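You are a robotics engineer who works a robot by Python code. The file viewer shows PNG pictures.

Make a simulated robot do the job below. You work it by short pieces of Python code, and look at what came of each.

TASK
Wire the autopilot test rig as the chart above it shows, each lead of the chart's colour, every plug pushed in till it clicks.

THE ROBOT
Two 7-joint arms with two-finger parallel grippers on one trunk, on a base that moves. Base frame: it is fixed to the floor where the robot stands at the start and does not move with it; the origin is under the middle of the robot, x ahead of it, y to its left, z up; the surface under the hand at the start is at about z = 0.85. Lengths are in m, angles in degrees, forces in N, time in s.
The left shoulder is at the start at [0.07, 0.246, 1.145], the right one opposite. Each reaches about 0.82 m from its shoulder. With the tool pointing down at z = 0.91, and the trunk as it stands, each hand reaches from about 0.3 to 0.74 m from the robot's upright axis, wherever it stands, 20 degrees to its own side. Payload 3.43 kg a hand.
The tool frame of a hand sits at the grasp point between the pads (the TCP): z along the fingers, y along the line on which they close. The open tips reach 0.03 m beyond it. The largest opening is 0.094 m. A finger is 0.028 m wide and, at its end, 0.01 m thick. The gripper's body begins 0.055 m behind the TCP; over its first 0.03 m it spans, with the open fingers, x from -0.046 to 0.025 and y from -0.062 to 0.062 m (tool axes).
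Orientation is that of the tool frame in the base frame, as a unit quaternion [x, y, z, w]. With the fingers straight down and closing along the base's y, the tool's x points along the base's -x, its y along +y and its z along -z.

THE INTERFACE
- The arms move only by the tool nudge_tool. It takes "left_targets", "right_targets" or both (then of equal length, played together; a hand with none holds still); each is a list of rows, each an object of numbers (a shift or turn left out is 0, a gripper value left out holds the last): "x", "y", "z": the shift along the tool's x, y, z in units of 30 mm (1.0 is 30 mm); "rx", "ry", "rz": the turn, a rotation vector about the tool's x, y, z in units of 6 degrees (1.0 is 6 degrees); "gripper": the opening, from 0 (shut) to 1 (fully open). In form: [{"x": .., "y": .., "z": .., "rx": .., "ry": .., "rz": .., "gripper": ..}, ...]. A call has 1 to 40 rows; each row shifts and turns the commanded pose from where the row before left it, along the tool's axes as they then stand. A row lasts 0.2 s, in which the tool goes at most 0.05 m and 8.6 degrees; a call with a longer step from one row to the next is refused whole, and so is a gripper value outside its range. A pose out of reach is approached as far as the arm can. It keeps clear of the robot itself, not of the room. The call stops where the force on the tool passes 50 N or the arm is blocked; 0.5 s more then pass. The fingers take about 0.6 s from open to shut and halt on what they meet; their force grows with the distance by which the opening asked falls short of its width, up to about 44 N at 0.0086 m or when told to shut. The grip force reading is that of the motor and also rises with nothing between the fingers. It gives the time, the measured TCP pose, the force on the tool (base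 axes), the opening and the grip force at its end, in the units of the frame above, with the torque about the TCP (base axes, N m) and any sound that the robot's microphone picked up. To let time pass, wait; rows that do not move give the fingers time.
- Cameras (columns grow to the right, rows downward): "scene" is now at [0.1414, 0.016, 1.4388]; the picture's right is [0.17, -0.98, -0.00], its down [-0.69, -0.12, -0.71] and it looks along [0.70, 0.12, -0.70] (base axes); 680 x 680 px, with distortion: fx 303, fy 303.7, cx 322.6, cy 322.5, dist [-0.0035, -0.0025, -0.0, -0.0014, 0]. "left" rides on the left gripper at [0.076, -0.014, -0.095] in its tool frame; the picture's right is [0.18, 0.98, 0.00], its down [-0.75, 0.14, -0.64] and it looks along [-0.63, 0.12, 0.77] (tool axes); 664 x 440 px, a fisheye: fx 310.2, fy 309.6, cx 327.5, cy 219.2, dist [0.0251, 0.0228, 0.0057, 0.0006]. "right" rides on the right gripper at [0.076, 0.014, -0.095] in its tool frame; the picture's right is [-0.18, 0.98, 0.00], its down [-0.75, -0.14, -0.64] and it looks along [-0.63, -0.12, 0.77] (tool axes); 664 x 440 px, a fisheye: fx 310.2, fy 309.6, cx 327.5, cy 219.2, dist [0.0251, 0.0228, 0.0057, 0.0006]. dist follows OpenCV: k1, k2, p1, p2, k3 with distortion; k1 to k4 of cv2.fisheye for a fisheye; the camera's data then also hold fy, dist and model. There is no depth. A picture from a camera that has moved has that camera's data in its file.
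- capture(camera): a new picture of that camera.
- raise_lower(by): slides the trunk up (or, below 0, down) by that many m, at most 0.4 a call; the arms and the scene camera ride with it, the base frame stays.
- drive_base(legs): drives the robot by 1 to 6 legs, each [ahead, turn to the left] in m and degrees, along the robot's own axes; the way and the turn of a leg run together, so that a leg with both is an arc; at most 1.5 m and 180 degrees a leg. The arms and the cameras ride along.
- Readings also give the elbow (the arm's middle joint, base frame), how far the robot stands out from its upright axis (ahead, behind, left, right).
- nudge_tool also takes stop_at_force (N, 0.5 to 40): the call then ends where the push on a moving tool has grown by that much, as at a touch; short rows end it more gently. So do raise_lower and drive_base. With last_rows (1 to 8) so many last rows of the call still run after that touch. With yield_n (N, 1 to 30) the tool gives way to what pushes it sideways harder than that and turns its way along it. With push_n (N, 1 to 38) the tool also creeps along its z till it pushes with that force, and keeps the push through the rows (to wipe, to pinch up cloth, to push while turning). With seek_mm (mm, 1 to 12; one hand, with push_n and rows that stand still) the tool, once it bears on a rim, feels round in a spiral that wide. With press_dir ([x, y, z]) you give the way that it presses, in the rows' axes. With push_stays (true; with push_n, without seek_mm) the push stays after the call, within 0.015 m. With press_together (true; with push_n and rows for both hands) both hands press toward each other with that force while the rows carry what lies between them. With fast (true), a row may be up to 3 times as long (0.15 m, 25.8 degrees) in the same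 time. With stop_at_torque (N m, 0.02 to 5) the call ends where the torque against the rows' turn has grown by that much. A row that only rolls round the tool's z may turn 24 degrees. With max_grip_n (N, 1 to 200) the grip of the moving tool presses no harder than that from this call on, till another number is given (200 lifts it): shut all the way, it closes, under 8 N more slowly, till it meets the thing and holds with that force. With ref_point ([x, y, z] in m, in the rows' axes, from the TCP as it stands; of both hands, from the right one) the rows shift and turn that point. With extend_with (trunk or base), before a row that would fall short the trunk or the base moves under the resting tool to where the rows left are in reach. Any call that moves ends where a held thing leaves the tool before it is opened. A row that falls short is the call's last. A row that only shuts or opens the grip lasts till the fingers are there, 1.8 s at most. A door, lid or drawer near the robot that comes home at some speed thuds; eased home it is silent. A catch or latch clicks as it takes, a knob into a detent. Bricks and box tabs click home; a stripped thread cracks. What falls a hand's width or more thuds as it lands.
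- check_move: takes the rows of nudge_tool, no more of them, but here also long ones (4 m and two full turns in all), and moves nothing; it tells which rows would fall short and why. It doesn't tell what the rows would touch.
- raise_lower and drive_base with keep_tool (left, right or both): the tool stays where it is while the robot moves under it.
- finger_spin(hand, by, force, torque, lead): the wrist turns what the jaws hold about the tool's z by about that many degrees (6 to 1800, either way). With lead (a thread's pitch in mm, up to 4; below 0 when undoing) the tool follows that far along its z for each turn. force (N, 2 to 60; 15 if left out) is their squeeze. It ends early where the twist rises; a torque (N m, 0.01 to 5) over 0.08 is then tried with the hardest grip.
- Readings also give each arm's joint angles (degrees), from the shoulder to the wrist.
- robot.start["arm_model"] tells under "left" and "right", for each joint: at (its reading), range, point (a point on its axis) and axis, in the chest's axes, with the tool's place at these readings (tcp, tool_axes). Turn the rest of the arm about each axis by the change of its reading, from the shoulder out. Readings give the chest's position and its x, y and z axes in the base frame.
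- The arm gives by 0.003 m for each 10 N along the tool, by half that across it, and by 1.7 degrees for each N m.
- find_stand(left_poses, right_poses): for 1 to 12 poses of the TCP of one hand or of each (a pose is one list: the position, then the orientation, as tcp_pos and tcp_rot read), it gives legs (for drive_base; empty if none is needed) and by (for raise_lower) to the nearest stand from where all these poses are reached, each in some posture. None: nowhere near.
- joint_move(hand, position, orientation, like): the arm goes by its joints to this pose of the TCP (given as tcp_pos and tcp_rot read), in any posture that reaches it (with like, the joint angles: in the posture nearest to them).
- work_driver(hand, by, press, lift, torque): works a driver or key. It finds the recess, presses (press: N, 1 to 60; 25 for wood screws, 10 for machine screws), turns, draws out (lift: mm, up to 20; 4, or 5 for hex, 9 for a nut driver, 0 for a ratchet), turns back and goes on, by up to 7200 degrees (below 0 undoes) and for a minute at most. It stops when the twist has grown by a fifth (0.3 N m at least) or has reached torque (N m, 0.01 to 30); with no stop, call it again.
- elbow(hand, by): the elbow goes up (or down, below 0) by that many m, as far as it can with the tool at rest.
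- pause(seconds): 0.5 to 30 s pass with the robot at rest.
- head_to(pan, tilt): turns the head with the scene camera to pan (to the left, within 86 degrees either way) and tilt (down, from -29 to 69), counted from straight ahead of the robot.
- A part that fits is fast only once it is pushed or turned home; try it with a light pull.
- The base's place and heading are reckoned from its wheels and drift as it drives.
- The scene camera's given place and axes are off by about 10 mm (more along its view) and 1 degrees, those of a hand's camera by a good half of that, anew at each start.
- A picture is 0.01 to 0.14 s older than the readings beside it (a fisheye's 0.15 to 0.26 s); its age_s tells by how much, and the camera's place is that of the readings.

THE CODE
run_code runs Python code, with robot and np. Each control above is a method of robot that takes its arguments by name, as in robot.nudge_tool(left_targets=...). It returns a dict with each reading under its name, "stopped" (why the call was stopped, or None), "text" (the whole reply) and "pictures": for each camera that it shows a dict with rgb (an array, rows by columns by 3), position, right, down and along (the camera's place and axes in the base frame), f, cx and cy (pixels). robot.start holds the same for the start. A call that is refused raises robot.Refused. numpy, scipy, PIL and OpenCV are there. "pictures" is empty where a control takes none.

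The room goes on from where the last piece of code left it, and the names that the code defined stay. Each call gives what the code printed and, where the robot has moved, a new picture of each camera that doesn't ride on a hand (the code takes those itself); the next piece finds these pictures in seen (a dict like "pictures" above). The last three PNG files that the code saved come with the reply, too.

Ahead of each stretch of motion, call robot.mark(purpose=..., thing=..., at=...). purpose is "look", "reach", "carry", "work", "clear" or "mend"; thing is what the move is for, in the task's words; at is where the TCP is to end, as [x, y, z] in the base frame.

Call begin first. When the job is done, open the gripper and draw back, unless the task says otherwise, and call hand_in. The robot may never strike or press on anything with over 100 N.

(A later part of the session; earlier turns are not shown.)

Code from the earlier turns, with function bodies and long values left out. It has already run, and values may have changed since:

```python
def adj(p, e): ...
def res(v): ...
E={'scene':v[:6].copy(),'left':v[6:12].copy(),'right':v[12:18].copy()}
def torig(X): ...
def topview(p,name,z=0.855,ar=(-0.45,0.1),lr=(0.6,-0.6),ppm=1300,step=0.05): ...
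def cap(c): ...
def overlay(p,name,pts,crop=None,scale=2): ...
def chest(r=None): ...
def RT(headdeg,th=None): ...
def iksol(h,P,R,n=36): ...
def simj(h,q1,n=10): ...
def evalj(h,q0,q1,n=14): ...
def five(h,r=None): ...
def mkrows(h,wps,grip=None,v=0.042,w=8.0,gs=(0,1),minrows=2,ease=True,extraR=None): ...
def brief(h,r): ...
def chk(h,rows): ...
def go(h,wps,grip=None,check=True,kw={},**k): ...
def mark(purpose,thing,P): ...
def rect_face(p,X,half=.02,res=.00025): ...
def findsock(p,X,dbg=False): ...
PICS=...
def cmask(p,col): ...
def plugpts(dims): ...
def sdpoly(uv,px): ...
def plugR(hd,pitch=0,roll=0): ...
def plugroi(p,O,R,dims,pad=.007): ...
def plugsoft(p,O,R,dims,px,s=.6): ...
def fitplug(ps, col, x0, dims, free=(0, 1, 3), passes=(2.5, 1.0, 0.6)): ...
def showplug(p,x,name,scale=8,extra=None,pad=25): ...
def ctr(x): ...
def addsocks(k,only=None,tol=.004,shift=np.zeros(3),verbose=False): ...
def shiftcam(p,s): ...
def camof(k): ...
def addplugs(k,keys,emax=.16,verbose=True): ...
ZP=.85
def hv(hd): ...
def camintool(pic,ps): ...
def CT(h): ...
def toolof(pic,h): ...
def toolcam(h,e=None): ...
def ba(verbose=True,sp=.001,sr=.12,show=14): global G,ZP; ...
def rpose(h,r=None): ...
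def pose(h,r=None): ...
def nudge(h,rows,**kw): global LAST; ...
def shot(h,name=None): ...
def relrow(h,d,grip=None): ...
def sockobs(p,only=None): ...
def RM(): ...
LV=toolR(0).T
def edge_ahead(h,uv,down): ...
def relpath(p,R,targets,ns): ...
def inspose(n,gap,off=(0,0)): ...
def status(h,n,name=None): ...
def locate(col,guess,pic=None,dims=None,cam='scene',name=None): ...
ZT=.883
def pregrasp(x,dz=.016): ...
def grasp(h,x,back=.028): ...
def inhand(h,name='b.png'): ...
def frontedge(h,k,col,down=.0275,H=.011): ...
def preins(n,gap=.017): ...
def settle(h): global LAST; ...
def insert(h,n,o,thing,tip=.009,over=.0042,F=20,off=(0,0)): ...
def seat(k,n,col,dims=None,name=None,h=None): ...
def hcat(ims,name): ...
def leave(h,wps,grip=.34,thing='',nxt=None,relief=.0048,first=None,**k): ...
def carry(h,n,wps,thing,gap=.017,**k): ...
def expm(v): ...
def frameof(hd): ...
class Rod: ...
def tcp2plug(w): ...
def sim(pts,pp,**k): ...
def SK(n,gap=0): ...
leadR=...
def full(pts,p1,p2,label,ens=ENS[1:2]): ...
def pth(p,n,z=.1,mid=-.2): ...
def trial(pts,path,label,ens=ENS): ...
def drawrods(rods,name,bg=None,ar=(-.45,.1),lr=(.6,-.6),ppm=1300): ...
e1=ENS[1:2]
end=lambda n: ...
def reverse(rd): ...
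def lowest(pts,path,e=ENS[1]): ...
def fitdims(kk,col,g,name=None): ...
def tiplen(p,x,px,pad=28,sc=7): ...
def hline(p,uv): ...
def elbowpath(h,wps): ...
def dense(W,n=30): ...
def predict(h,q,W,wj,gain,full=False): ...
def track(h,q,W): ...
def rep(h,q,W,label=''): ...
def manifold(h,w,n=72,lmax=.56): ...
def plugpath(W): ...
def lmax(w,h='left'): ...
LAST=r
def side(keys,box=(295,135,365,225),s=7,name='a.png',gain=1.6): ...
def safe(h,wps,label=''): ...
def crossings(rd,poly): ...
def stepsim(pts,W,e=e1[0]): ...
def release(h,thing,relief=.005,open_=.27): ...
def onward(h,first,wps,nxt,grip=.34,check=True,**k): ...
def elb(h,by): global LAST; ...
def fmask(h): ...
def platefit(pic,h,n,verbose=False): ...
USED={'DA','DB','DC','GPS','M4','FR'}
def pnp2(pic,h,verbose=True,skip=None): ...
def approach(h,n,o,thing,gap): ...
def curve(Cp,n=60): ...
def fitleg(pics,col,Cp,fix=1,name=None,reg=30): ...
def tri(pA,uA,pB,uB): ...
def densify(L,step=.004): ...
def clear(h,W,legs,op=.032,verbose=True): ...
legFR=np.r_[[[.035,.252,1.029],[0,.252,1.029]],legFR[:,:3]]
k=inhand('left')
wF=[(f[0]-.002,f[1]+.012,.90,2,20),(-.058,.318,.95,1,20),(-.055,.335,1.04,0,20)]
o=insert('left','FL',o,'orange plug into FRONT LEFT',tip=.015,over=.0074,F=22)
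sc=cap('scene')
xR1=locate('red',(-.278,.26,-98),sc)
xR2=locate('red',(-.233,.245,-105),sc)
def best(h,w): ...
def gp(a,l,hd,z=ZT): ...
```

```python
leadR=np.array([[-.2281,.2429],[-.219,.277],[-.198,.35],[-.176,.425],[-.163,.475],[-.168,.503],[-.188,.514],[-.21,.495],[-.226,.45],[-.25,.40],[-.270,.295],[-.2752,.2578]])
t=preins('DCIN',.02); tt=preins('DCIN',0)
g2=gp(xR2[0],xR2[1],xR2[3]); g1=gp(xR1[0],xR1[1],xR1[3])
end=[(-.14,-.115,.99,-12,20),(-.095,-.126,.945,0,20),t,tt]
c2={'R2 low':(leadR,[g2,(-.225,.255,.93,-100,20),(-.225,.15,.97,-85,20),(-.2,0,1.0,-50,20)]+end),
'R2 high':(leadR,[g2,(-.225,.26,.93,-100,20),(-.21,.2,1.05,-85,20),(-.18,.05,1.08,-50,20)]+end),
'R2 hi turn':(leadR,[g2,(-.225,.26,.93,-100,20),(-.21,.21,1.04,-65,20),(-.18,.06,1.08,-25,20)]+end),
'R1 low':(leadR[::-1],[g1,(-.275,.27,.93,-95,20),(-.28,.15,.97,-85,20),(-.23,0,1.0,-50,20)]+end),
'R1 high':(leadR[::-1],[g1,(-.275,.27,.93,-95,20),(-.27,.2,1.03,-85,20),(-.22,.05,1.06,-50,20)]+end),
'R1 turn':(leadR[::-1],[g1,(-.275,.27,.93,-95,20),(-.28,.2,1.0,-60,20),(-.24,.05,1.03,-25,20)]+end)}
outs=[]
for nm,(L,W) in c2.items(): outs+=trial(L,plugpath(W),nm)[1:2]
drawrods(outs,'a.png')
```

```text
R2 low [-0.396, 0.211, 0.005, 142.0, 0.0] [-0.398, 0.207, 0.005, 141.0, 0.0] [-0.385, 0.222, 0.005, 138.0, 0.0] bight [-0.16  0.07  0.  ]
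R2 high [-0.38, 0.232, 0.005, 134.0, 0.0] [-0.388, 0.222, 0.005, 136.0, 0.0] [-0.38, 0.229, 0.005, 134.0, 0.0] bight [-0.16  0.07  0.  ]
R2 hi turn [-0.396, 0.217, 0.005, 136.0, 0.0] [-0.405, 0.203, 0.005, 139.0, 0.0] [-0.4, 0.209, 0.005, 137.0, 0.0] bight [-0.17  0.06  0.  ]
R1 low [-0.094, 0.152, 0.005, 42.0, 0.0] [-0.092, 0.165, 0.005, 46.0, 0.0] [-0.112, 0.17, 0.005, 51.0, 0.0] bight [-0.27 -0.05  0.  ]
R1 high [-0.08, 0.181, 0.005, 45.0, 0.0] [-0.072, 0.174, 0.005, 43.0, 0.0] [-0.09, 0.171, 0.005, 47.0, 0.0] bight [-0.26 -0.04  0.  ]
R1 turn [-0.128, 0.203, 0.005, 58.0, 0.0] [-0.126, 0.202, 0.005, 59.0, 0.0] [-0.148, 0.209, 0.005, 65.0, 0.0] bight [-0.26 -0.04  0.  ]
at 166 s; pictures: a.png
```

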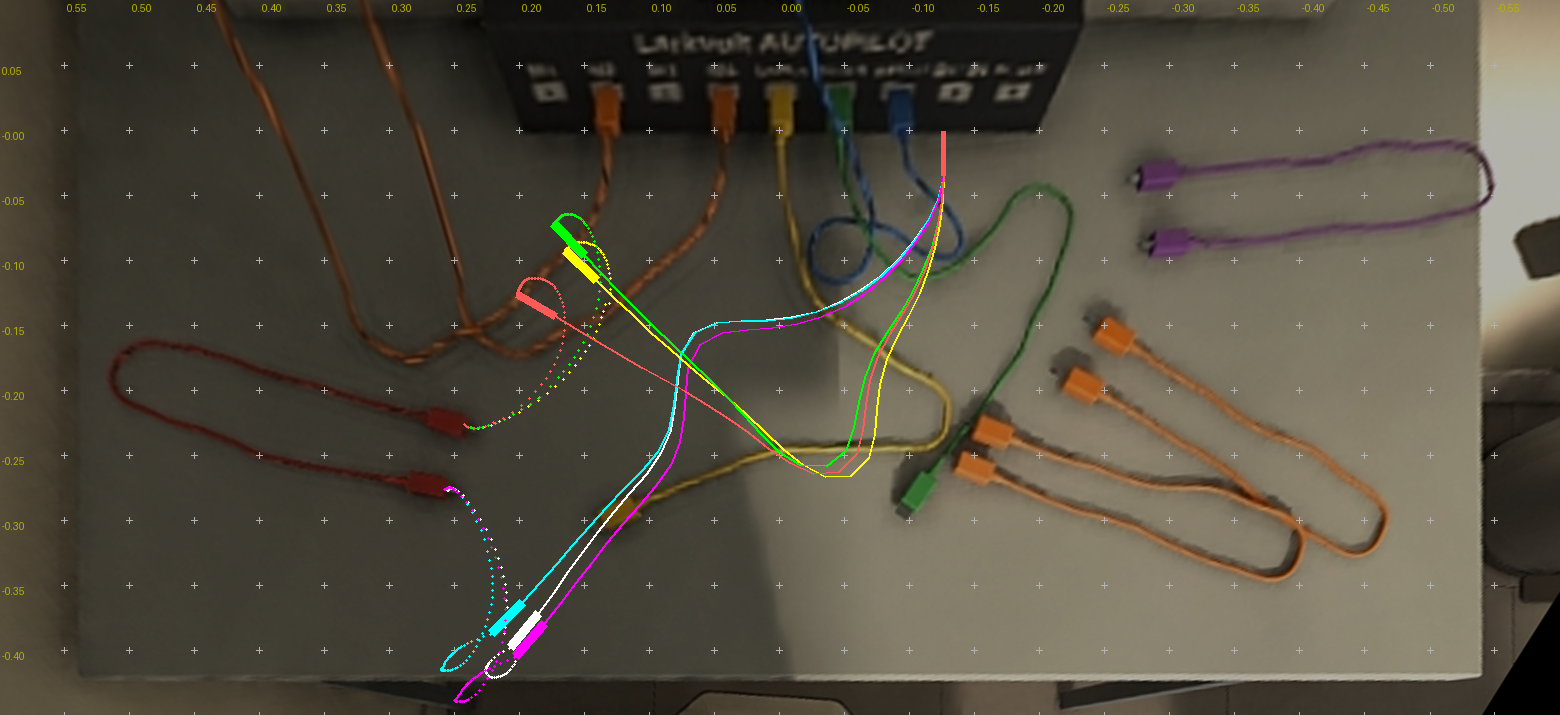

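```python
for nm,g_ in (('R1',g1),('R2',g2)):
    print(nm)
    for m,q,e in manifold('left',g_,48):
        if q[0]>60 and e[2]>1.2: print('  ',int(m),np.round(q).astype(int),np.round(e,3))
import time; t0=time.time(); o_=sim(leadR[::-1],plugpath(c2['R1 turn'][1]),**e1[0]); print(time.time()-t0)
```

```text
R1
   14 [ 131   21  -13  123   51  -23 -157] [-0.322  0.35   1.392]
   6 [ 129   15  -15  123   66  -29 -166] [-0.311  0.318  1.392]
   1 [ 127    8  -18  123   77  -35 -170] [-0.302  0.285  1.389]
   0 [ 125    1  -20  123   86  -42 -172] [-0.296  0.253  1.381]
   0 [ 122   -5  -23  123   94  -49 -172] [-0.292  0.221  1.37 ]
   1 [ 119  -12  -26  123  101  -56 -170] [-0.291  0.191  1.356]
   3 [ 116  -18  -30  123  108  -64 -168] [-0.292  0.162  1.338]
   20 [124  83  21 123 -71 -57 -49] [-0.477  0.536  1.24 ]
   20 [134  77   8 123 -69 -49 -52] [-0.458  0.529  1.267]
   20 [137  70   3 123 -65 -42 -56] [-0.439  0.518  1.292]
   20 [137  63   0 123 -60 -35 -61] [-0.42   0.503  1.315]
   20 [137  56  -3 123 -52 -29 -69] [-0.401  0.484  1.336]
   20 [136  49  -5 123 -40 -23 -80] [-0.383  0.462  1.354]
   20 [135  42  -7 123 -22 -19 -97] [-0.365  0.437  1.369]
   20 [ 134   35   -9  123    4  -17 -120] [-0.349  0.41   1.38 ]
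   20 [ 133   28  -11  123   30  -19 -142] [-0.335  0.381  1.388]
R2
   30 [ 128   22   -6  114   29  -27 -134] [-0.314  0.351  1.379]
   26 [ 127   16   -9  114   45  -31 -145] [-0.305  0.32   1.382]
   19 [ 126    9  -12  114   59  -35 -153] [-0.299  0.289  1.381]
   14 [ 124    3  -16  114   70  -41 -158] [-0.294  0.258  1.377]
   11 [ 122   -4  -19  114   80  -47 -160] [-0.291  0.228  1.369]
   11 [ 120  -10  -23  114   89  -54 -161] [-0.29   0.198  1.357]
   7 [ 117  -16  -27  114   97  -61 -160] [-0.291  0.17   1.343]
   1 [ 113  -22  -32  114  104  -68 -159] [-0.294  0.144  1.325]
   30 [ 81  77  69 114 -66 -65 -52] [-0.439  0.522  1.213]
   30 [103  73  45 114 -63 -58 -55] [-0.424  0.517  1.24 ]
   30 [115  68  30 114 -59 -51 -59] [-0.408  0.507  1.266]
   30 [121  62  21 114 -53 -45 -64] [-0.393  0.494  1.291]
   30 [125  55  14 114 -46 -39 -71] [-0.377  0.477  1.313]
   30 [127  49   9 114 -37 -33 -79] [-0.363  0.456  1.332]
   30 [128  42   4 114 -25 -29 -90] [-0.349  0.433  1.349]
   30 [ 129   36    1  114   -9  -26 -104] [-0.336  0.408  1.362]
   30 [ 129   29   -3  114   10  -26 -120] [-0.324  0.38   1.373]
1.6198618412017822
at 166 s; pictures: none, as the robot has not moved
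```

```python
def tr2(L,W,nm,ens=e1):
    o_=[sim(L,plugpath(W),**e) for e in ens]
    for rd in o_:
        T=np.array(rd.trace); print(nm,rd.free().tolist(),'a range',np.round([T[:,0].min(),T[:,0].max()],3),'bight',np.round(rd.P[13],2))
    return o_
c2={'R2 a':(leadR,[g2,(-.215,.26,.93,-102,20),(-.17,.19,1.02,-100,20),(-.115,.08,1.09,-90,20),(-.11,-.05,1.08,-55,20)]+end),
'R2 b':(leadR,[g2,(-.215,.265,.93,-102,20),(-.18,.25,1.04,-100,20),(-.14,.17,1.13,-90,20),(-.12,0,1.15,-60,20)]+end),
'R2 c':(leadR,[g2,(-.215,.26,.93,-104,20),(-.17,.17,.98,-115,20),(-.115,.08,1.05,-115,20),(-.11,-.05,1.08,-70,20)]+end),
'R2 d':(leadR,[g2,(-.215,.26,.93,-100,20),(-.17,.19,1.02,-70,20),(-.115,.08,1.09,-40,20),(-.11,-.05,1.08,-20,20)]+end),
'R1 a':(leadR[::-1],[g1,(-.285,.27,.92,-90,20),(-.35,.22,.94,-60,20),(-.36,.08,.95,-30,20),(-.27,-.07,.98,-15,20)]+end),
'R1 b':(leadR[::-1],[g1,(-.285,.28,.92,-88,20),(-.34,.26,.95,-40,20),(-.35,.12,.97,0,20),(-.27,-.07,.98,5,20)]+end),
'R1 c':(leadR[::-1],[g1,(-.285,.27,.92,-95,20),(-.35,.2,.94,-90,20),(-.36,.06,.95,-75,20),(-.27,-.07,.98,-40,20)]+end),
'R1 d':(leadR[::-1],[g1,(-.275,.28,.93,-88,20),(-.29,.26,1.03,-50,20),(-.29,.14,1.1,-15,20),(-.22,-.04,1.08,0,20)]+end)}
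outs=[]
for nm,(L,W) in c2.items(): outs+=tr2(L,W,nm)
drawrods(outs,'a.png')
```

```text
R2 a [-0.334, 0.258, 0.005, 135.0, 0.0] a range [-0.354 -0.276] bight [-0.12  0.08  0.  ]
R2 b [-0.326, 0.254, 0.005, 121.0, -1.0] a range [-0.368 -0.276] bight [-0.13  0.06  0.  ]
R2 c [-0.322, 0.257, 0.005, 137.0, 0.0] a range [-0.343 -0.276] bight [-0.11  0.08  0.  ]
R2 d [-0.361, 0.244, 0.005, 134.0, 0.0] a range [-0.382 -0.275] bight [-0.14  0.07  0.  ]
R1 a [-0.206, 0.234, 0.005, 82.0, 0.0] a range [-0.229 -0.176] bight [-0.26 -0.04  0.  ]
R1 b [-0.226, 0.24, 0.005, 87.0, 0.0] a range [-0.228 -0.186] bight [-0.26 -0.04  0.  ]
R1 c [-0.17, 0.203, 0.005, 69.0, 0.0] a range [-0.234 -0.154] bight [-0.27 -0.06  0.  ]
R1 d [-0.16, 0.231, 0.005, 71.0, 0.0] a range [-0.228 -0.139] bight [-0.26 -0.03  0.  ]
at 166 s; pictures: a.png
```

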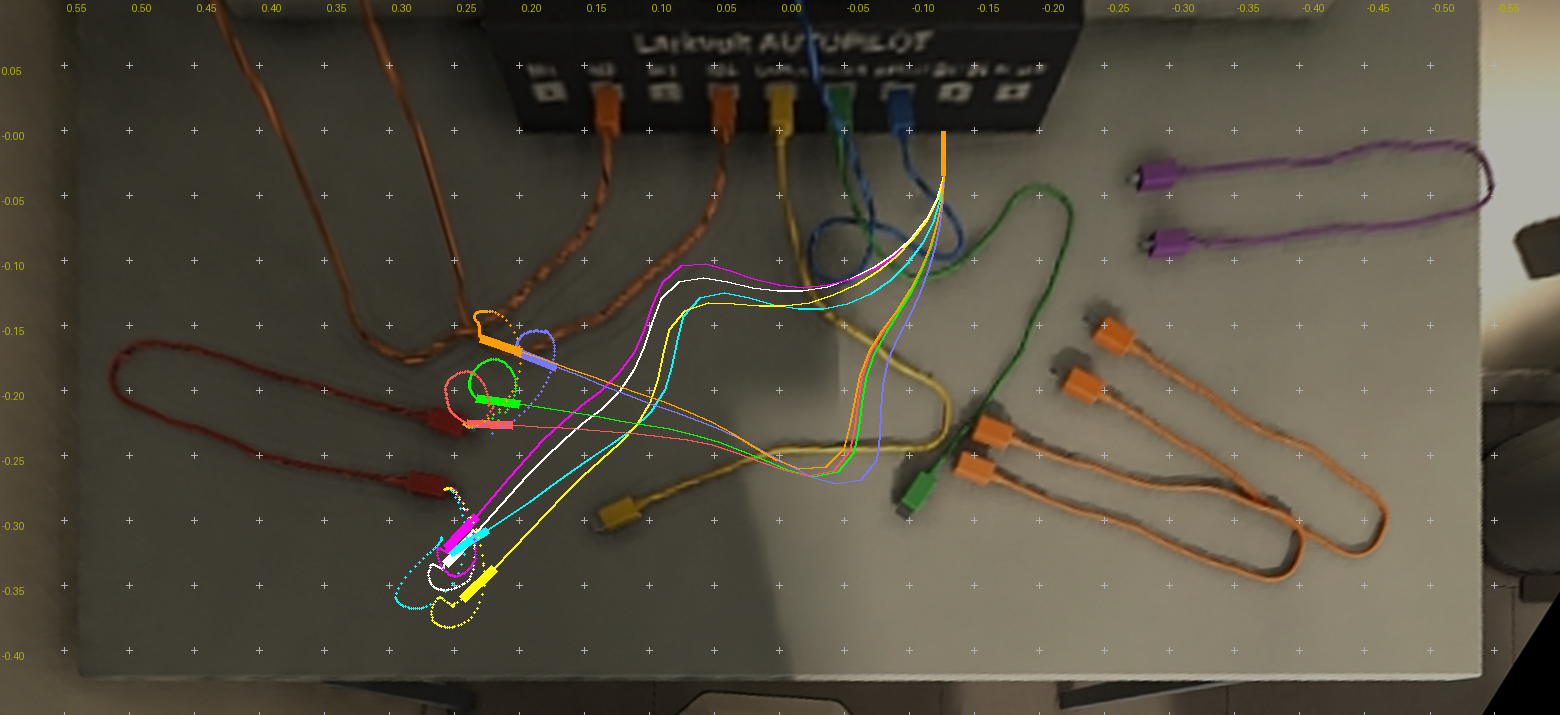

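```python
h='left'; f=five(h); first=(f[0]-.022,f[1],f[2]+.036,f[3],f[4]); pg=pregrasp(xR2); g=gp(xR2[0],xR2[1],xR2[3])
legFL=legFR+np.array([0,.084,0]); legFL[-4:,1]-=.005
wR=[(-.09,.325,1.09,-15,20),(-.19,.29,1.02,-58,20),(-.221,.273,.94,-96,20),pg]
wC=[(-.215,.26,.93,-102,20),(-.175,.19,1.01,-100,20),(-.12,.08,1.075,-90,20)]
clear(h,[first]+wR+[g],[legFR,legFL]); clear(h,[g]+wC,[legFR,legFL],.015)
S=[s for s in manifold(h,first,72) if s[2][2]>1.38 and -12<s[1][1]<34 and s[1][0]>0]
for m,q,e in sorted(S,key=lambda s:-s[1][1])[::2]:
    print('start',np.round(q).astype(int),np.round(e,3))
    Q,el=rep(h,q,[first]+wR+[g],'  reach'); Q2,el=rep(h,Q[-1],[g]+wC,'  c1')
print(lmax(wC[-1]))
```

```text
36f 41f 46f 51f 54f 57f 60f 63f 65f 67f 69f 72f 74f 75f 77f 77f 78f 78f 78f 78f 77f 76f 75f 72f 67f 61f 53f 47f 37b
37b 48b 53f 54f 56f 59f 62f 66f 71f 79f 88f 99b 110b 117c 122c 128c 136c
start [145  34  11  92 -35 -48  33] [-0.375  0.399  1.42 ]
  reach margins [  2  57 125  18 108 108 109] q6 [-56. -45.] elb l max 0.522 end [120  63  22 114 -55 -46 -63] [-0.4   0.5   1.29]
  c1 margins [ 37  54 105  26 109 107 109] q6 [-57. -46.] elb l max 0.501 end [130  31  42 101 -26 -57 -32] [-0.33  0.37  1.39]
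start [146  26   4  92 -23 -43  23] [-0.371  0.369  1.437]
  reach margins [  3  49 128  18 112 114 107] q6 [-50. -38.] elb l max 0.507 end [122  61  19 114 -52 -44 -65] [-0.39  0.49  1.29]
  c1 margins [ 35  52 107  26 112 108 107] q6 [-56. -44.] elb l max 0.494 end [132  29  40 101 -23 -55 -35] [-0.33  0.36  1.4 ]
start [146  19  -3  92  -8 -39  12] [-0.366  0.336  1.448]
  reach margins [  5  42 132  18 117 121 102] q6 [-43. -32.] elb l max 0.487 end [125  56  15 114 -47 -39 -70] [-0.38  0.48  1.31]
  c1 margins [ 32  49 111  26 117 111 102] q6 [-53. -39.] elb l max 0.480 end [135  26  36 101 -18 -53 -39] [-0.33  0.35  1.41]
start [145  11  -9  92   9 -38   0] [-0.36   0.302  1.454]
  reach margins [  6  34 137  18 127 126  92] q6 [-38. -27.] elb l max 0.459 end [127  49   9 114 -37 -33 -80] [-0.36  0.46  1.33]
  c1 margins [ 29  44 117  26 127 114  92] q6 [-50. -33.] elb l max 0.456 end [138  21  30 101  -8 -50 -47] [-0.34  0.33  1.43]
start [144   4 -15  92  27 -39 -12] [-0.354  0.267  1.453]
  reach margins [  8  27 132  18 137 125  78] q6 [-39. -26.] elb l max 0.426 end [128  40   3 114 -20 -28 -94] [-0.34  0.43  1.35]
  c1 margins [ 26  36 124  26 144 116  78] q6 [-48. -28.] elb l max 0.426 end [142  13  23 101   6 -48 -59] [-0.35  0.29  1.45]
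start [141  -4 -22  92  44 -43 -22] [-0.348  0.233  1.447]
  reach margins [ 10  20 125  18 120 121  59] q6 [-43. -26.] elb l max 0.392 end [ 129   32   -1  114    2  -26 -113] [-0.33  0.39  1.37]
  c1 margins [ 24  27 132  26 139 116  59] q6 [-48. -26.] elb l max 0.392 end [146   4  15 101  25 -48 -72] [-0.36  0.25  1.46]
start [138 -10 -29  92  59 -48 -29] [-0.341  0.201  1.434]
  reach margins [ 13  13 118  18 105 116  36] q6 [-48. -28.] elb l max 0.347 end [ 128   21   -6  114   31  -28 -136] [-0.31  0.35  1.38]
  c1 margins [ 22  15 139  26 117 111  36] q6 [-53. -28.] elb l max 0.347 end [148  -8   7 101  47 -53 -85] [-0.38  0.2   1.46]
0.421
at 166 s; pictures: none, as the robot has not moved
```

```python
wR=[(-.085,.325,1.055,-14,20),(-.165,.295,.985,-52,20),(-.215,.274,.928,-92,20),pg]
first=(f[0]-.026,f[1],f[2]+.028,f[3],f[4])
clear(h,[tuple(f),first]+wR+[g],[legFR,legFL])
S=[s for s in manifold(h,first,72) if s[2][2]>1.38 and 0<s[1][1]<22 and s[1][0]>0]
for m,q,e in sorted(S,key=lambda s:-s[1][1]):
    print('start',np.round(q).astype(int),np.round(e,3))
    Q,el=rep(h,q,[first]+wR+[g],'  reach'); Q2,el=rep(h,Q[-1],[g]+wC,'  c1')
print([ (np.round(s[1][1]),np.round(s[2],3).tolist()) for s in manifold(h,f,72) if s[2][2]>1.38 and 0<s[1][1]<34 and s[1][0]>0], torig(LAST['left_elbow']))
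```

```text
-2f 18f 30f 29f 26f 22f 22f 22f 22f 22f 24f 25f 27f 30f 33f 35f 38f 41f 42f 44f 46f 48f 49f 51f 51f 50f 48f 47f 47f 47f 37b
start [146  19  -3  93  -8 -38  11] [-0.365  0.335  1.448]
  reach margins [ 16  42 133  23 117 122 102] q6 [-42. -23.] elb l max 0.483 end [125  56  14 114 -47 -39 -70] [-0.38  0.48  1.31]
  c1 margins [ 32  49 112  26 117 111 102] q6 [-53. -39.] elb l max 0.479 end [135  26  35 101 -18 -53 -40] [-0.34  0.35  1.41]
start [145  15  -6  93   0 -37   5] [-0.362  0.318  1.451]
  reach margins [ 16  38 136  23 122 125  98] q6 [-39. -22.] elb l max 0.471 end [126  52  11 114 -42 -36 -74] [-0.37  0.47  1.32]
  c1 margins [ 30  46 114  26 122 113  98] q6 [-51. -36.] elb l max 0.468 end [137  23  33 101 -13 -51 -43] [-0.34  0.34  1.42]
start [145  11  -9  93  10 -36  -2] [-0.359  0.301  1.453]
  reach margins [ 17  34 138  23 128 128  92] q6 [-36. -21.] elb l max 0.457 end [127  48   8 114 -36 -33 -80] [-0.36  0.45  1.33]
  c1 margins [ 29  43 118  26 128 114  92] q6 [-50. -33.] elb l max 0.455 end [139  20  29 101  -8 -50 -48] [-0.34  0.33  1.43]
start [144   7 -12  93  19 -37  -8] [-0.356  0.283  1.454]
  reach margins [ 17  30 135  23 136 127  85] q6 [-37. -20.] elb l max 0.441 end [128  44   6 114 -28 -30 -87] [-0.35  0.44  1.34]
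  c1 margins [ 27  40 121  26 136 115  85] q6 [-49. -30.] elb l max 0.440 end [141  17  26 101  -1 -49 -53] [-0.35  0.31  1.44]
start [143   3 -15  93  28 -38 -14] [-0.353  0.266  1.452]
  reach margins [ 18  26 132  23 136 126  77] q6 [-38. -20.] elb l max 0.425 end [128  40   3 114 -19 -28 -95] [-0.34  0.42  1.35]
  c1 margins [ 26  36 125  26 145 116  77] q6 [-48. -28.] elb l max 0.424 end [142  13  22 101   7 -48 -59] [-0.35  0.29  1.45]
[(np.float64(26.0), [-0.344, 0.366, 1.411]), (np.float64(23.0), [-0.341, 0.351, 1.417]), (np.float64(19.0), [-0.338, 0.335, 1.421]), (np.float64(16.0), [-0.336, 0.319, 1.424]), (np.float64(12.0), [-0.333, 0.303, 1.426]), (np.float64(8.0), [-0.33, 0.287, 1.427]), (np.float64(5.0), [-0.327, 0.271, 1.426]), (np.float64(1.0), [-0.325, 0.255, 1.423]), (np.float64(34.0), [-0.349, 0.395, 1.395]), (np.float64(30.0), [-0.346, 0.381, 1.403])] [[-0.3431  0.3799  1.4046]]
at 166 s; pictures: none, as the robot has not moved
```

```python
first=release('left','orange plug in FRONT LEFT',relief=.007)
elb('left',.035)
f=five('left'); first=(f[0]-.024,f[1],f[2]+.030,f[3],f[4])
r=onward('left',first,wR,'red lead, first plug')
k=shot('left','a.png'); xR2=locate('red',(xR2[0],xR2[1],xR2[3]),PICS[k][0],cam='left',name='b.png')
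```

```text
cam-cmd [ 5.6 -0.5 -1. ] [ 0.08 -0.61 -0.03] read-cam [ 0.6 -1.1 -0.5]
left t=167.6 stop: None | pose [ 0.0056  0.3365  1.0577 -0.3323 20.3255] F [0.2, -0.1, -0.5] w 0.0258 g 0.1 q [139  16  -4  87  -2 -35   6] elb [-0.34  0.32  1.42]
   >> stops so far: 1
 margins [ 15  39 137  22 120 125 100] q6 [-39. -22.] elb l max 0.475 end [131  54  10 116 -44 -39 -72] [-0.38  0.47  1.33]
Traceback (most recent call last):
  File "code126", line 4, in <module>
    r=onward('left',first,wR,'red lead, first plug')
  File "code106", line 5, in onward
    if check: assert safe(h,[first]+list(wps))
                     ~~~~^^^^^^^^^^^^^^^^^^^^^
AssertionError
at 168 s; pictures: scene
```

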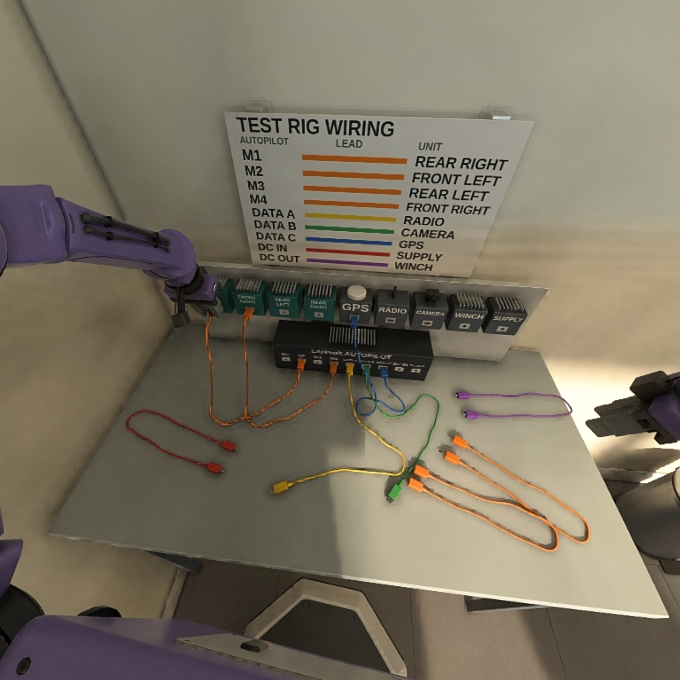

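```python
V={'0':wR,
'late':[(-.085,.32,1.055,-4,20),(-.17,.285,.98,-15,20),(-.215,.273,.925,-55,20),(pg[0],pg[1],.905,-95,20),pg],
'right':[(-.085,.30,1.06,-8,20),(-.165,.24,.99,-40,20),(-.215,.24,.93,-88,20),pg],
'early':[(-.07,.33,1.07,-35,20),(-.15,.30,1.0,-80,20),(-.212,.274,.93,-100,20),pg],
'tilt':[(-.085,.325,1.055,-14,12),(-.165,.295,.985,-52,5),(-.215,.274,.928,-92,10),pg]}
for nm,w in V.items(): rep('left',LAST['left_joint angles'],[tuple(five('left')),first]+w+[g],nm); print(min(clear('left',[first]+w,[legFR,legFL],verbose=False)))
```

```text
0 margins [ 15  39 135  22 120 125  99] q6 [-39. -22.] elb l max 0.475 end [127  53  12 114 -44 -37 -73] [-0.37  0.47  1.32]
(22, 'fing')
late margins [ 17  38 134  13 115 123 102] q6 [-41.   3.] elb l max 0.481 end [126  56  13 114 -47 -39 -70] [-0.38  0.48  1.31]
(23, 'fing')
right margins [ 16  38 135  18 119 124 100] q6 [-40. -11.] elb l max 0.476 end [126  54  12 114 -45 -37 -72] [-0.37  0.47  1.32]
(26, 'fing')
early margins [ 17  39 136  27 121 117  98] q6 [-47. -34.] elb l max 0.475 end [127  53  11 114 -43 -36 -74] [-0.37  0.47  1.32]
(22, 'fing')
tilt margins [ 20  39 136  22 119 126  98] q6 [-38. -29.] elb l max 0.471 end [127  53  11 114 -43 -36 -74] [-0.37  0.47  1.32]
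(22, 'fing')
at 168 s; pictures: none, as the robot has not moved
```

```python
r=onward('left',first,V['early'],'red lead, first plug',check=False)
k=shot('left','a.png'); xR2=locate('red',(xR2[0],xR2[1],xR2[3]),PICS[k][0],cam='left',name='b.png'); print(torig(r['left_elbow']))
```

```text
cam-cmd [ 0.5 -1.9  0.7] [0.27 0.32 0.04] read-cam [ 0.9 -0.6  0.4]
left t=171.4 stop: None | pose [  -0.221     0.2683    0.8997 -103.3899   19.8085] F [0.6, -0.1, 0.0] w 0.0316 g 0.1 q [130  52  10 116 -42 -38 -72] elb [-0.37  0.47  1.34]
   >> left joints allow a turn about the tool's z of: [120.0, -330.0]
   >> stops so far: 1
plug red [-0.227   0.2449] head -103.3 err 0.10
[[-0.369   0.4695  1.3367]]
at 171 s; pictures: scene, a.png, b.png
```

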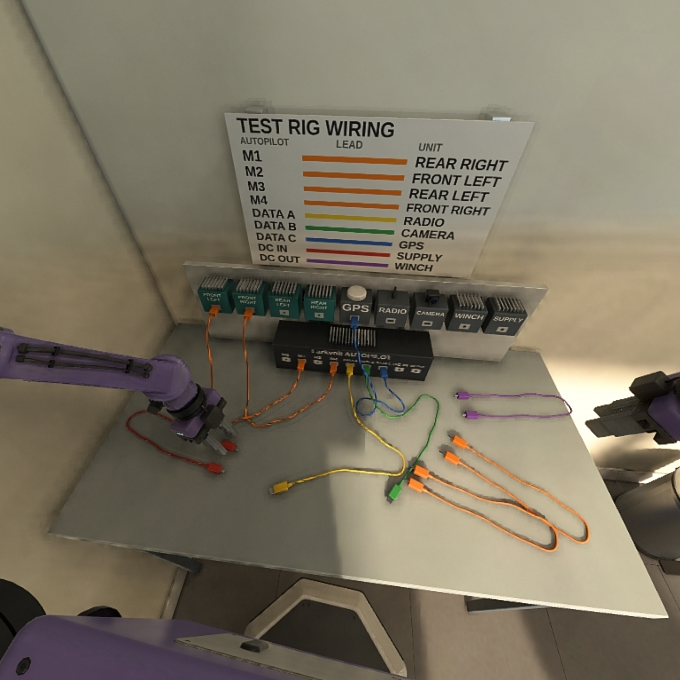

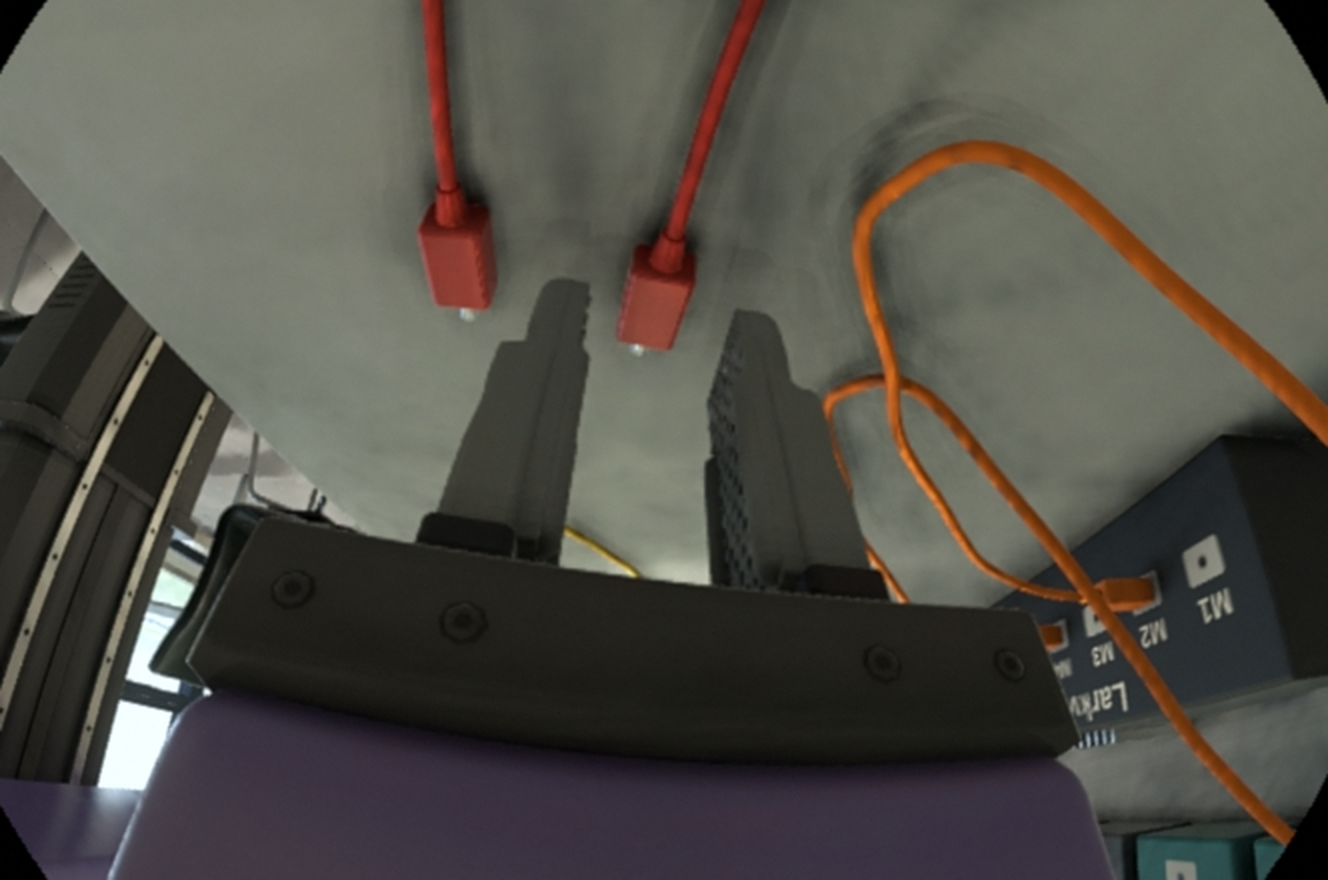

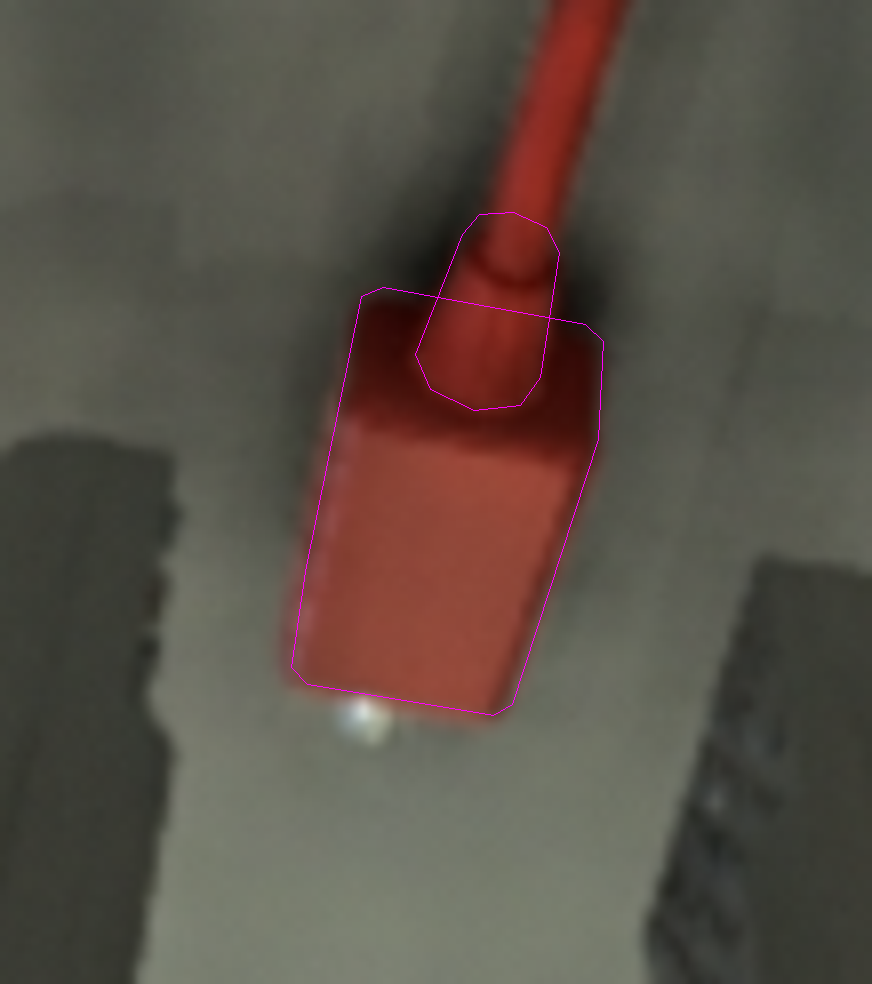

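```python
r=grasp('left',xR2); k=inhand('left'); ah=frontedge('left',k,'red',down=.0278); PIN=LV@np.array([ah+.0004,0,-.0278])
f=five('left'); wC=[(-.215,.26,.93,-102,20),(-.175,.19,1.01,-100,20),(-.12,.08,1.075,-90,20)]
Q,el=rep('left',LAST['left_joint angles'],[tuple(f)]+wC,'c1')
wC2=[(-.112,-.05,1.07,-55,20),(-.125,-.118,.99,-12,20),(-.09,-.126,.942,0,20)]
t=preins('DCIN',.02); tt=preins('DCIN',0)
for m,q,e in manifold('left',wC[-1],36):
    if 40<q[0]<170: print(np.round(q).astype(int),np.round(e,2),end=' '); rep('left',q,[wC[-1]]+wC2+[t,preins('DCIN',-.008)])
```

```text
cam-cmd [0.5 1.  5.8] [-0.08 -0.25  0.04] read-cam [-0.7 -1.7  0.8]
left t=174.3 stop: None | pose [  -0.22      0.2731    0.8832 -103.2773   20.0182] F [0.1, 0.4, 0.1] w 0.0147 g 43.8 q [127  53  11 114 -43 -36 -74] elb [-0.37  0.47  1.32]
   >> left joints allow a turn about the tool's z of: [110.0, -330.0]
   >> a touch in row 8; it went on from row 11
   >> stops so far: 1
front edge v 206.9 ahead 0.0309
c1 margins [ 30  47 114  25 121 113  98] q6 [-51. -36.] elb l max 0.471 end [137  24  33 102 -14 -51 -43] [-0.34  0.34  1.42]
[144  10  20 102  11 -47 -63] [-0.35  0.28  1.45]  margins [ 22 -34 124  35 122 111 109] q6 [-53. -33.] elb l max 0.283 end [ 96 -45 -23  37  32 -53  53] [-0.34  0.04  1.24]
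[147   2  14 102  27 -48 -74] [-0.36  0.25  1.46]  margins [ 20 -37 119  35 111 111  98] q6 [-53. -36.] elb l max 0.247 end [ 95 -47 -28  37  38 -53  51] [-0.35  0.04  1.23]
[148  -6   9 102  42 -51 -83] [-0.37  0.21  1.47]  margins [ 18 -40 115  35 103 110  89] q6 [-54. -40.] elb l max 0.209 end [ 95 -47 -32  37  41 -54  50] [-0.35  0.04  1.23]
[149 -14   3 102  56 -56 -89] [-0.38  0.17  1.46]  margins [ 16 -42 113  35  95 108  82] q6 [-56. -44.] elb l max 0.172 end [ 94 -48 -34  37  44 -54  50] [-0.35  0.04  1.23]
[149 -22  -2 102  69 -63 -94] [-0.39  0.14  1.45]  margins [ 15 -44 111  35  87 101  78] q6 [-63. -47.] elb l max 0.135 end [ 94 -49 -36  37  46 -54  49] [-0.35  0.04  1.23]
[  48   25  146  102  -60 -141   20] [-0.32  0.34  1.07]  margins [108   5   1  35  40  23  72] q6 [-141.  -92.] elb l max 0.345 end [  62  -18  119   37 -124  -92   82] [-0.31  0.13  1.13]
[  53   31  138  102  -60 -129   15] [-0.32  0.37  1.1 ]  margins [105   7   9  35  48  35  68] q6 [-129.  -90.] elb l max 0.372 end [  65  -16  111   37 -116  -90   83] [-0.3   0.13  1.14]
[  61   37  128  102  -60 -117   10] [-0.31  0.39  1.13]  margins [100   8  19  35  56  46  66] q6 [-118.  -87.] elb l max 0.394 end [  69  -15  102   37 -108  -87   85] [-0.3   0.13  1.15]
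[  70   41  117  102  -58 -107    5] [-0.31  0.41  1.17]  margins [91  8 30 35 65 57 65] q6 [-107.  -84.] elb l max 0.410 end [ 73 -15  92  37 -99 -84  86] [-0.29  0.13  1.16]
[ 80  44 104 102 -56 -97   0] [-0.31  0.42  1.21]  margins [81  8 43 35 75 67 65] q6 [-97. -79.] elb l max 0.420 end [ 78 -15  81  37 -88 -79  86] [-0.29  0.13  1.18]
[ 92  45  90 102 -53 -88  -5] [-0.31  0.42  1.25]  margins [69  6 57 35 87 76 66] q6 [-88. -74.] elb l max 0.423 end [ 83 -17  67  37 -76 -74  85] [-0.29  0.13  1.19]
[103  44  77 102 -49 -79 -10] [-0.31  0.42  1.28]  margins [57  3 70 35 98 85 71] q6 [-79. -62.] elb l max 0.420 end [ 89 -20  52  37 -61 -67  83] [-0.29  0.12  1.21]
[114  41  64 102 -43 -71 -16] [-0.31  0.41  1.32]  margins [ 46  -1  83  35 111  93  80] q6 [-71. -47.] elb l max 0.411 end [ 94 -24  36  37 -42 -60  78] [-0.3   0.1   1.23]
[123  37  52 102 -36 -63 -23] [-0.32  0.4   1.36]  margins [ 37 -10  95  35 125 101  93] q6 [-63. -37.] elb l max 0.395 end [ 97 -30  19  37 -22 -55  71] [-0.31  0.08  1.24]
[130  31  43 102 -27 -57 -31] [-0.33  0.37  1.39]  margins [ 31 -18 104  35 137 107 106] q6 [-57. -32.] elb l max 0.374 end [ 99 -36   4  37  -3 -53  65] [-0.32  0.07  1.24]
[136  25  34 102 -16 -52 -41] [-0.33  0.35  1.42]  margins [ 28 -24 113  35 148 112 113] q6 [-52. -31.] elb l max 0.347 end [ 98 -40  -7  37  12 -52  59] [-0.33  0.06  1.24]
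[141  18  27 102  -3 -48 -52] [-0.34  0.32  1.44]  margins [ 25 -29 119  35 134 112 117] q6 [-52. -31.] elb l max 0.317 end [ 98 -43 -16  37  23 -52  55] [-0.34  0.05  1.24]
at 174 s; pictures: scene, b.png
```

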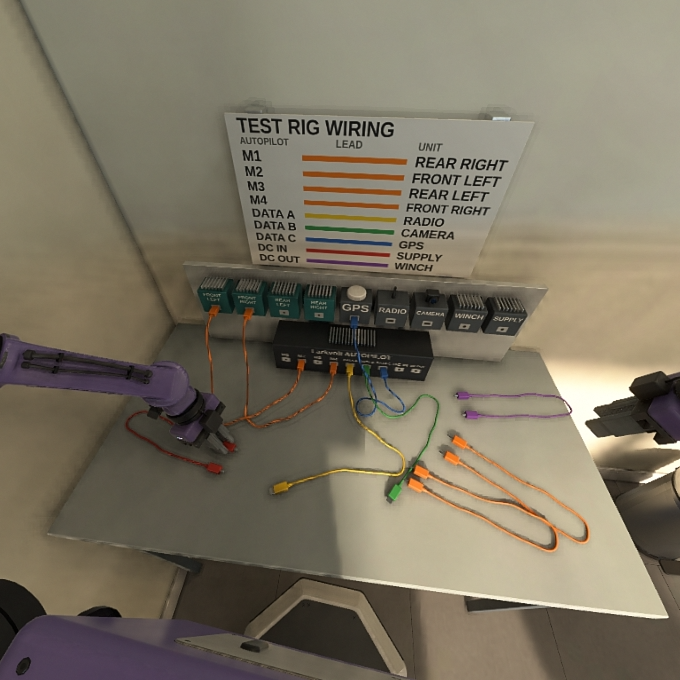

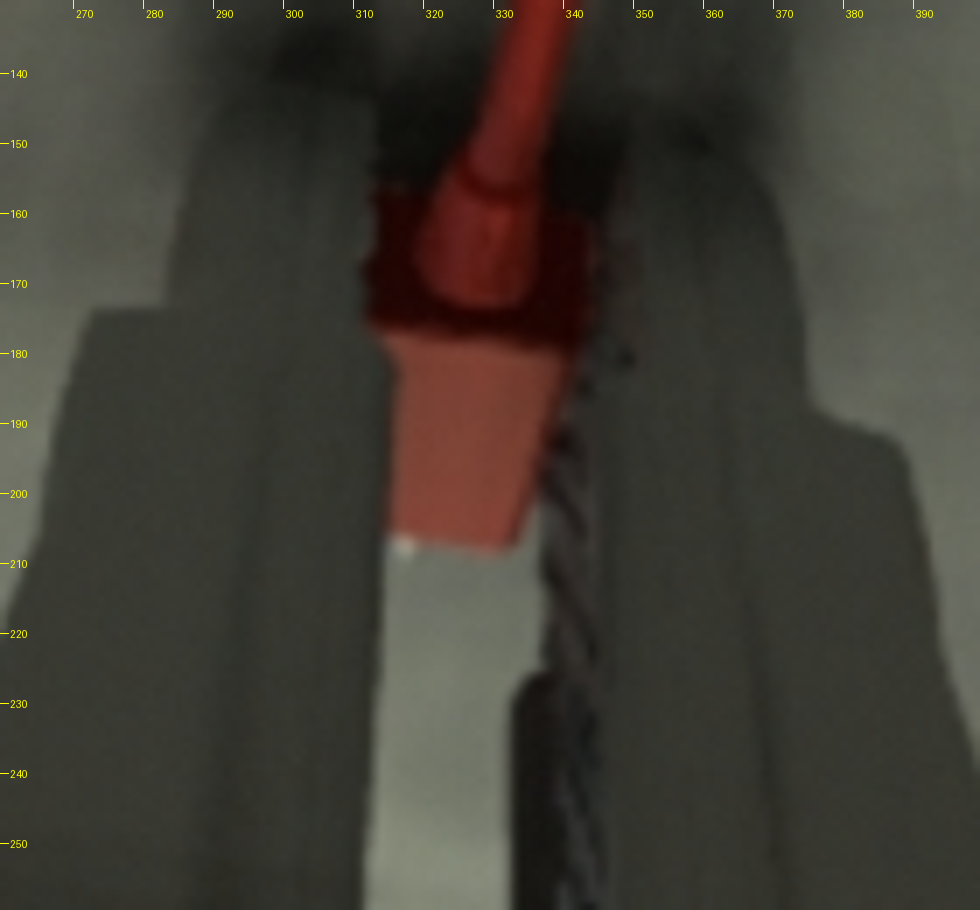

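```python
mark('carry','red lead, first plug to DC IN',preins('DCIN',0))
r=go('left',wC,v=.036)
if r['stopped'] is None and 'leant' not in r['text']:
    z=r['left_elbow'][2]; elb('left',1.215-z)
_=rep('left',LAST['left_joint angles'],[tuple(five('left'))]+wC2+[t,preins('DCIN',-.008)])
sc=cap('scene'); topview(adj(sc,E['scene']),'a.png',ZP); k=shot('left','b.png')
```

```text
cam-cmd [-2.2 -0.   0.6] [-0.04  0.07 -0.03] read-cam [ 0.3 -2.  -0.6]
left t=177.1 stop: None | pose [ -0.1222   0.08     1.0756 -90.0273  20.0445] F [0.6, 0.6, 0.1] w 0.0144 g 44.0 q [137  23  32 102 -13 -50 -44] elb [-0.34  0.34  1.42]
   >> left joints allow a turn about the tool's z of: [160.0, -230.0]
   >> stops so far: 1
left t=179.3 stop: None | pose [ -0.1219   0.0816   1.0755 -89.9144  20.0297] F [-0.4, -0.8, 0.2] w 0.0144 g 43.8 q [ 84  45 100 102 -55 -94  -1] elb [-0.31  0.42  1.22]
   >> stops so far: 1
 margins [77  7 47 34 79 70 65] q6 [-94. -77.] elb l max 0.423 end [ 79 -16  77  36 -85 -77  85] [-0.29  0.13  1.18]
at 179 s; pictures: scene, a.png, b.png
```

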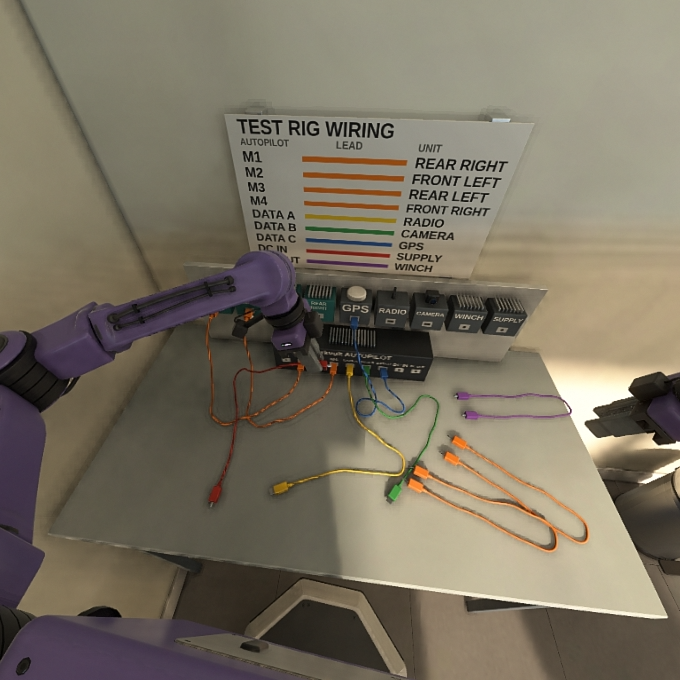

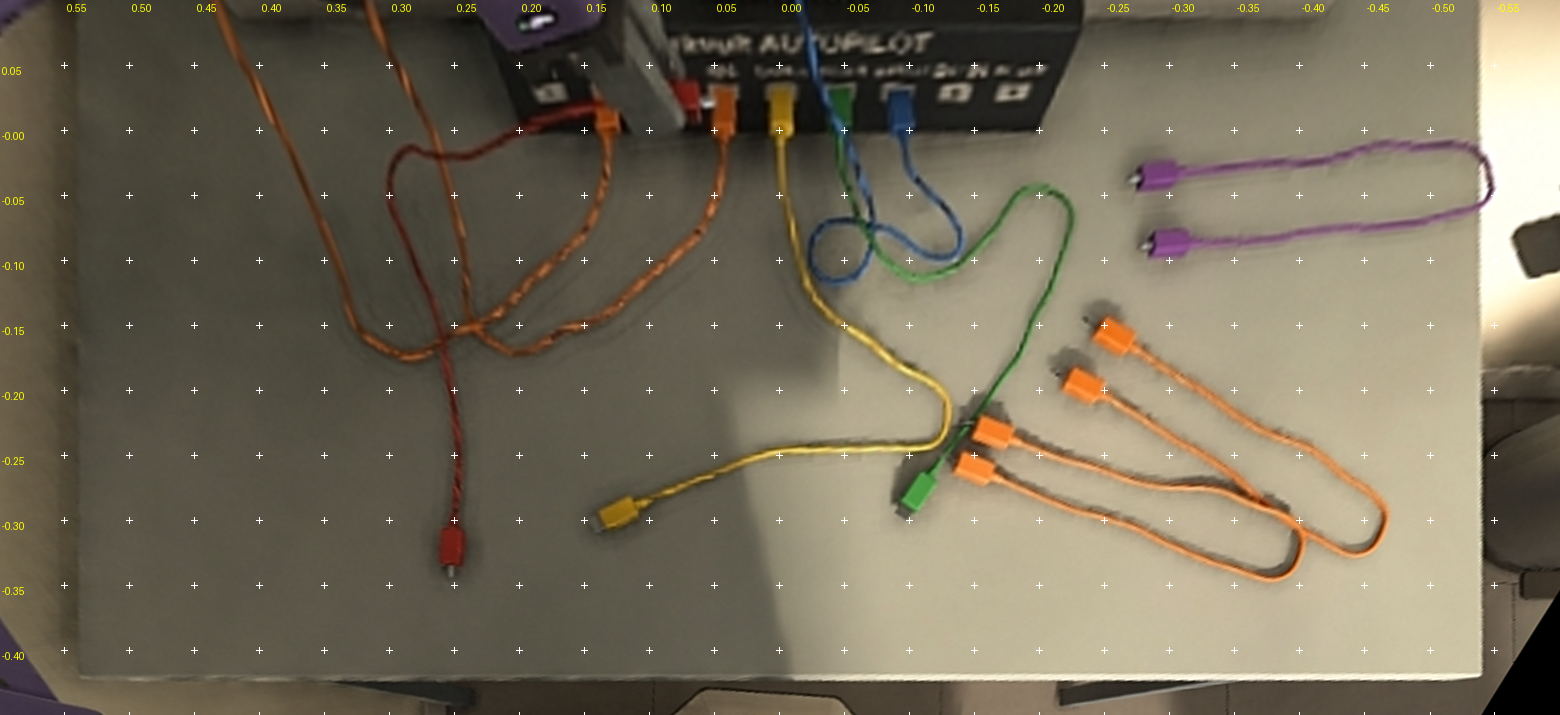

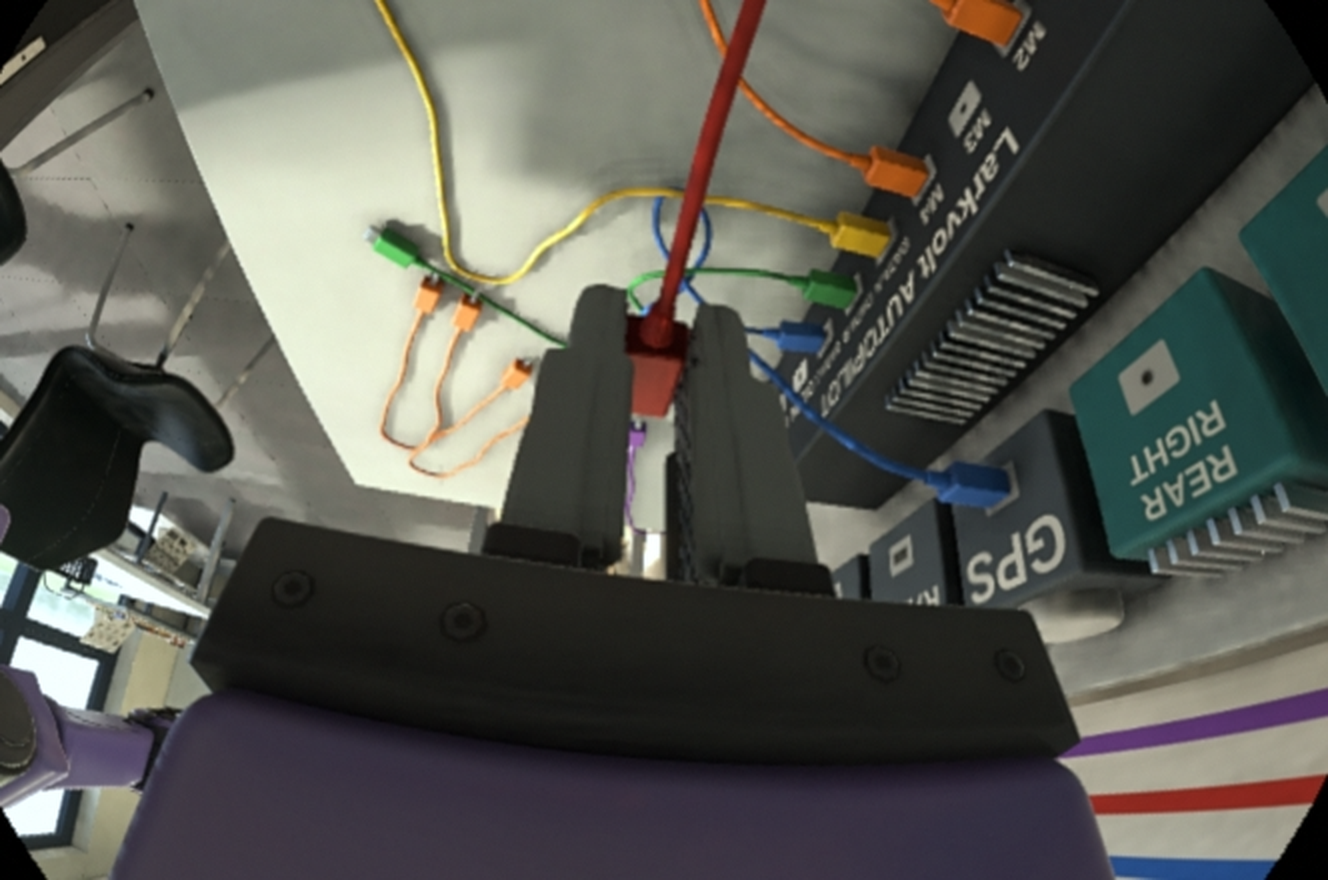

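```python
o=carry('left','DCIN',wC2,'red lead, first plug to DC IN',gap=.02,v=.036); ah=frontedge('left',o[3],'red',down=.0278)
```

```text
cam-cmd [ 1.1 -1.  -0.6] [-0.08 -0.22  0.11] read-cam [ 0.4 -1.  -0.3]
left t=183.0 stop: None | pose [-0.0502 -0.127   0.9202  0.1115 20.2182] F [-0.4, 0.7, -0.6] w 0.0144 g 43.7 q [ 82 -11  74  49 -84 -78  94] elb [-0.28  0.15  1.19]
   >> left joints allow a turn about the tool's z of: [260.0, -80.0]
   >> stops so far: 1
pnp ['DCIN', 'DCOUT', 'RL'] res 0.06 corr [-0.9 -0.9  0.6] [ 0.07 -0.09 -0.06]
L68 plug front - socket mm [-18.59  -2.2   -1.68] tip [-2.19 -1.65] rot [-0.19 -0.17  0.06]
front edge v 207.5 ahead 0.0316
at 183 s; pictures: scene, a.png, b.png
```

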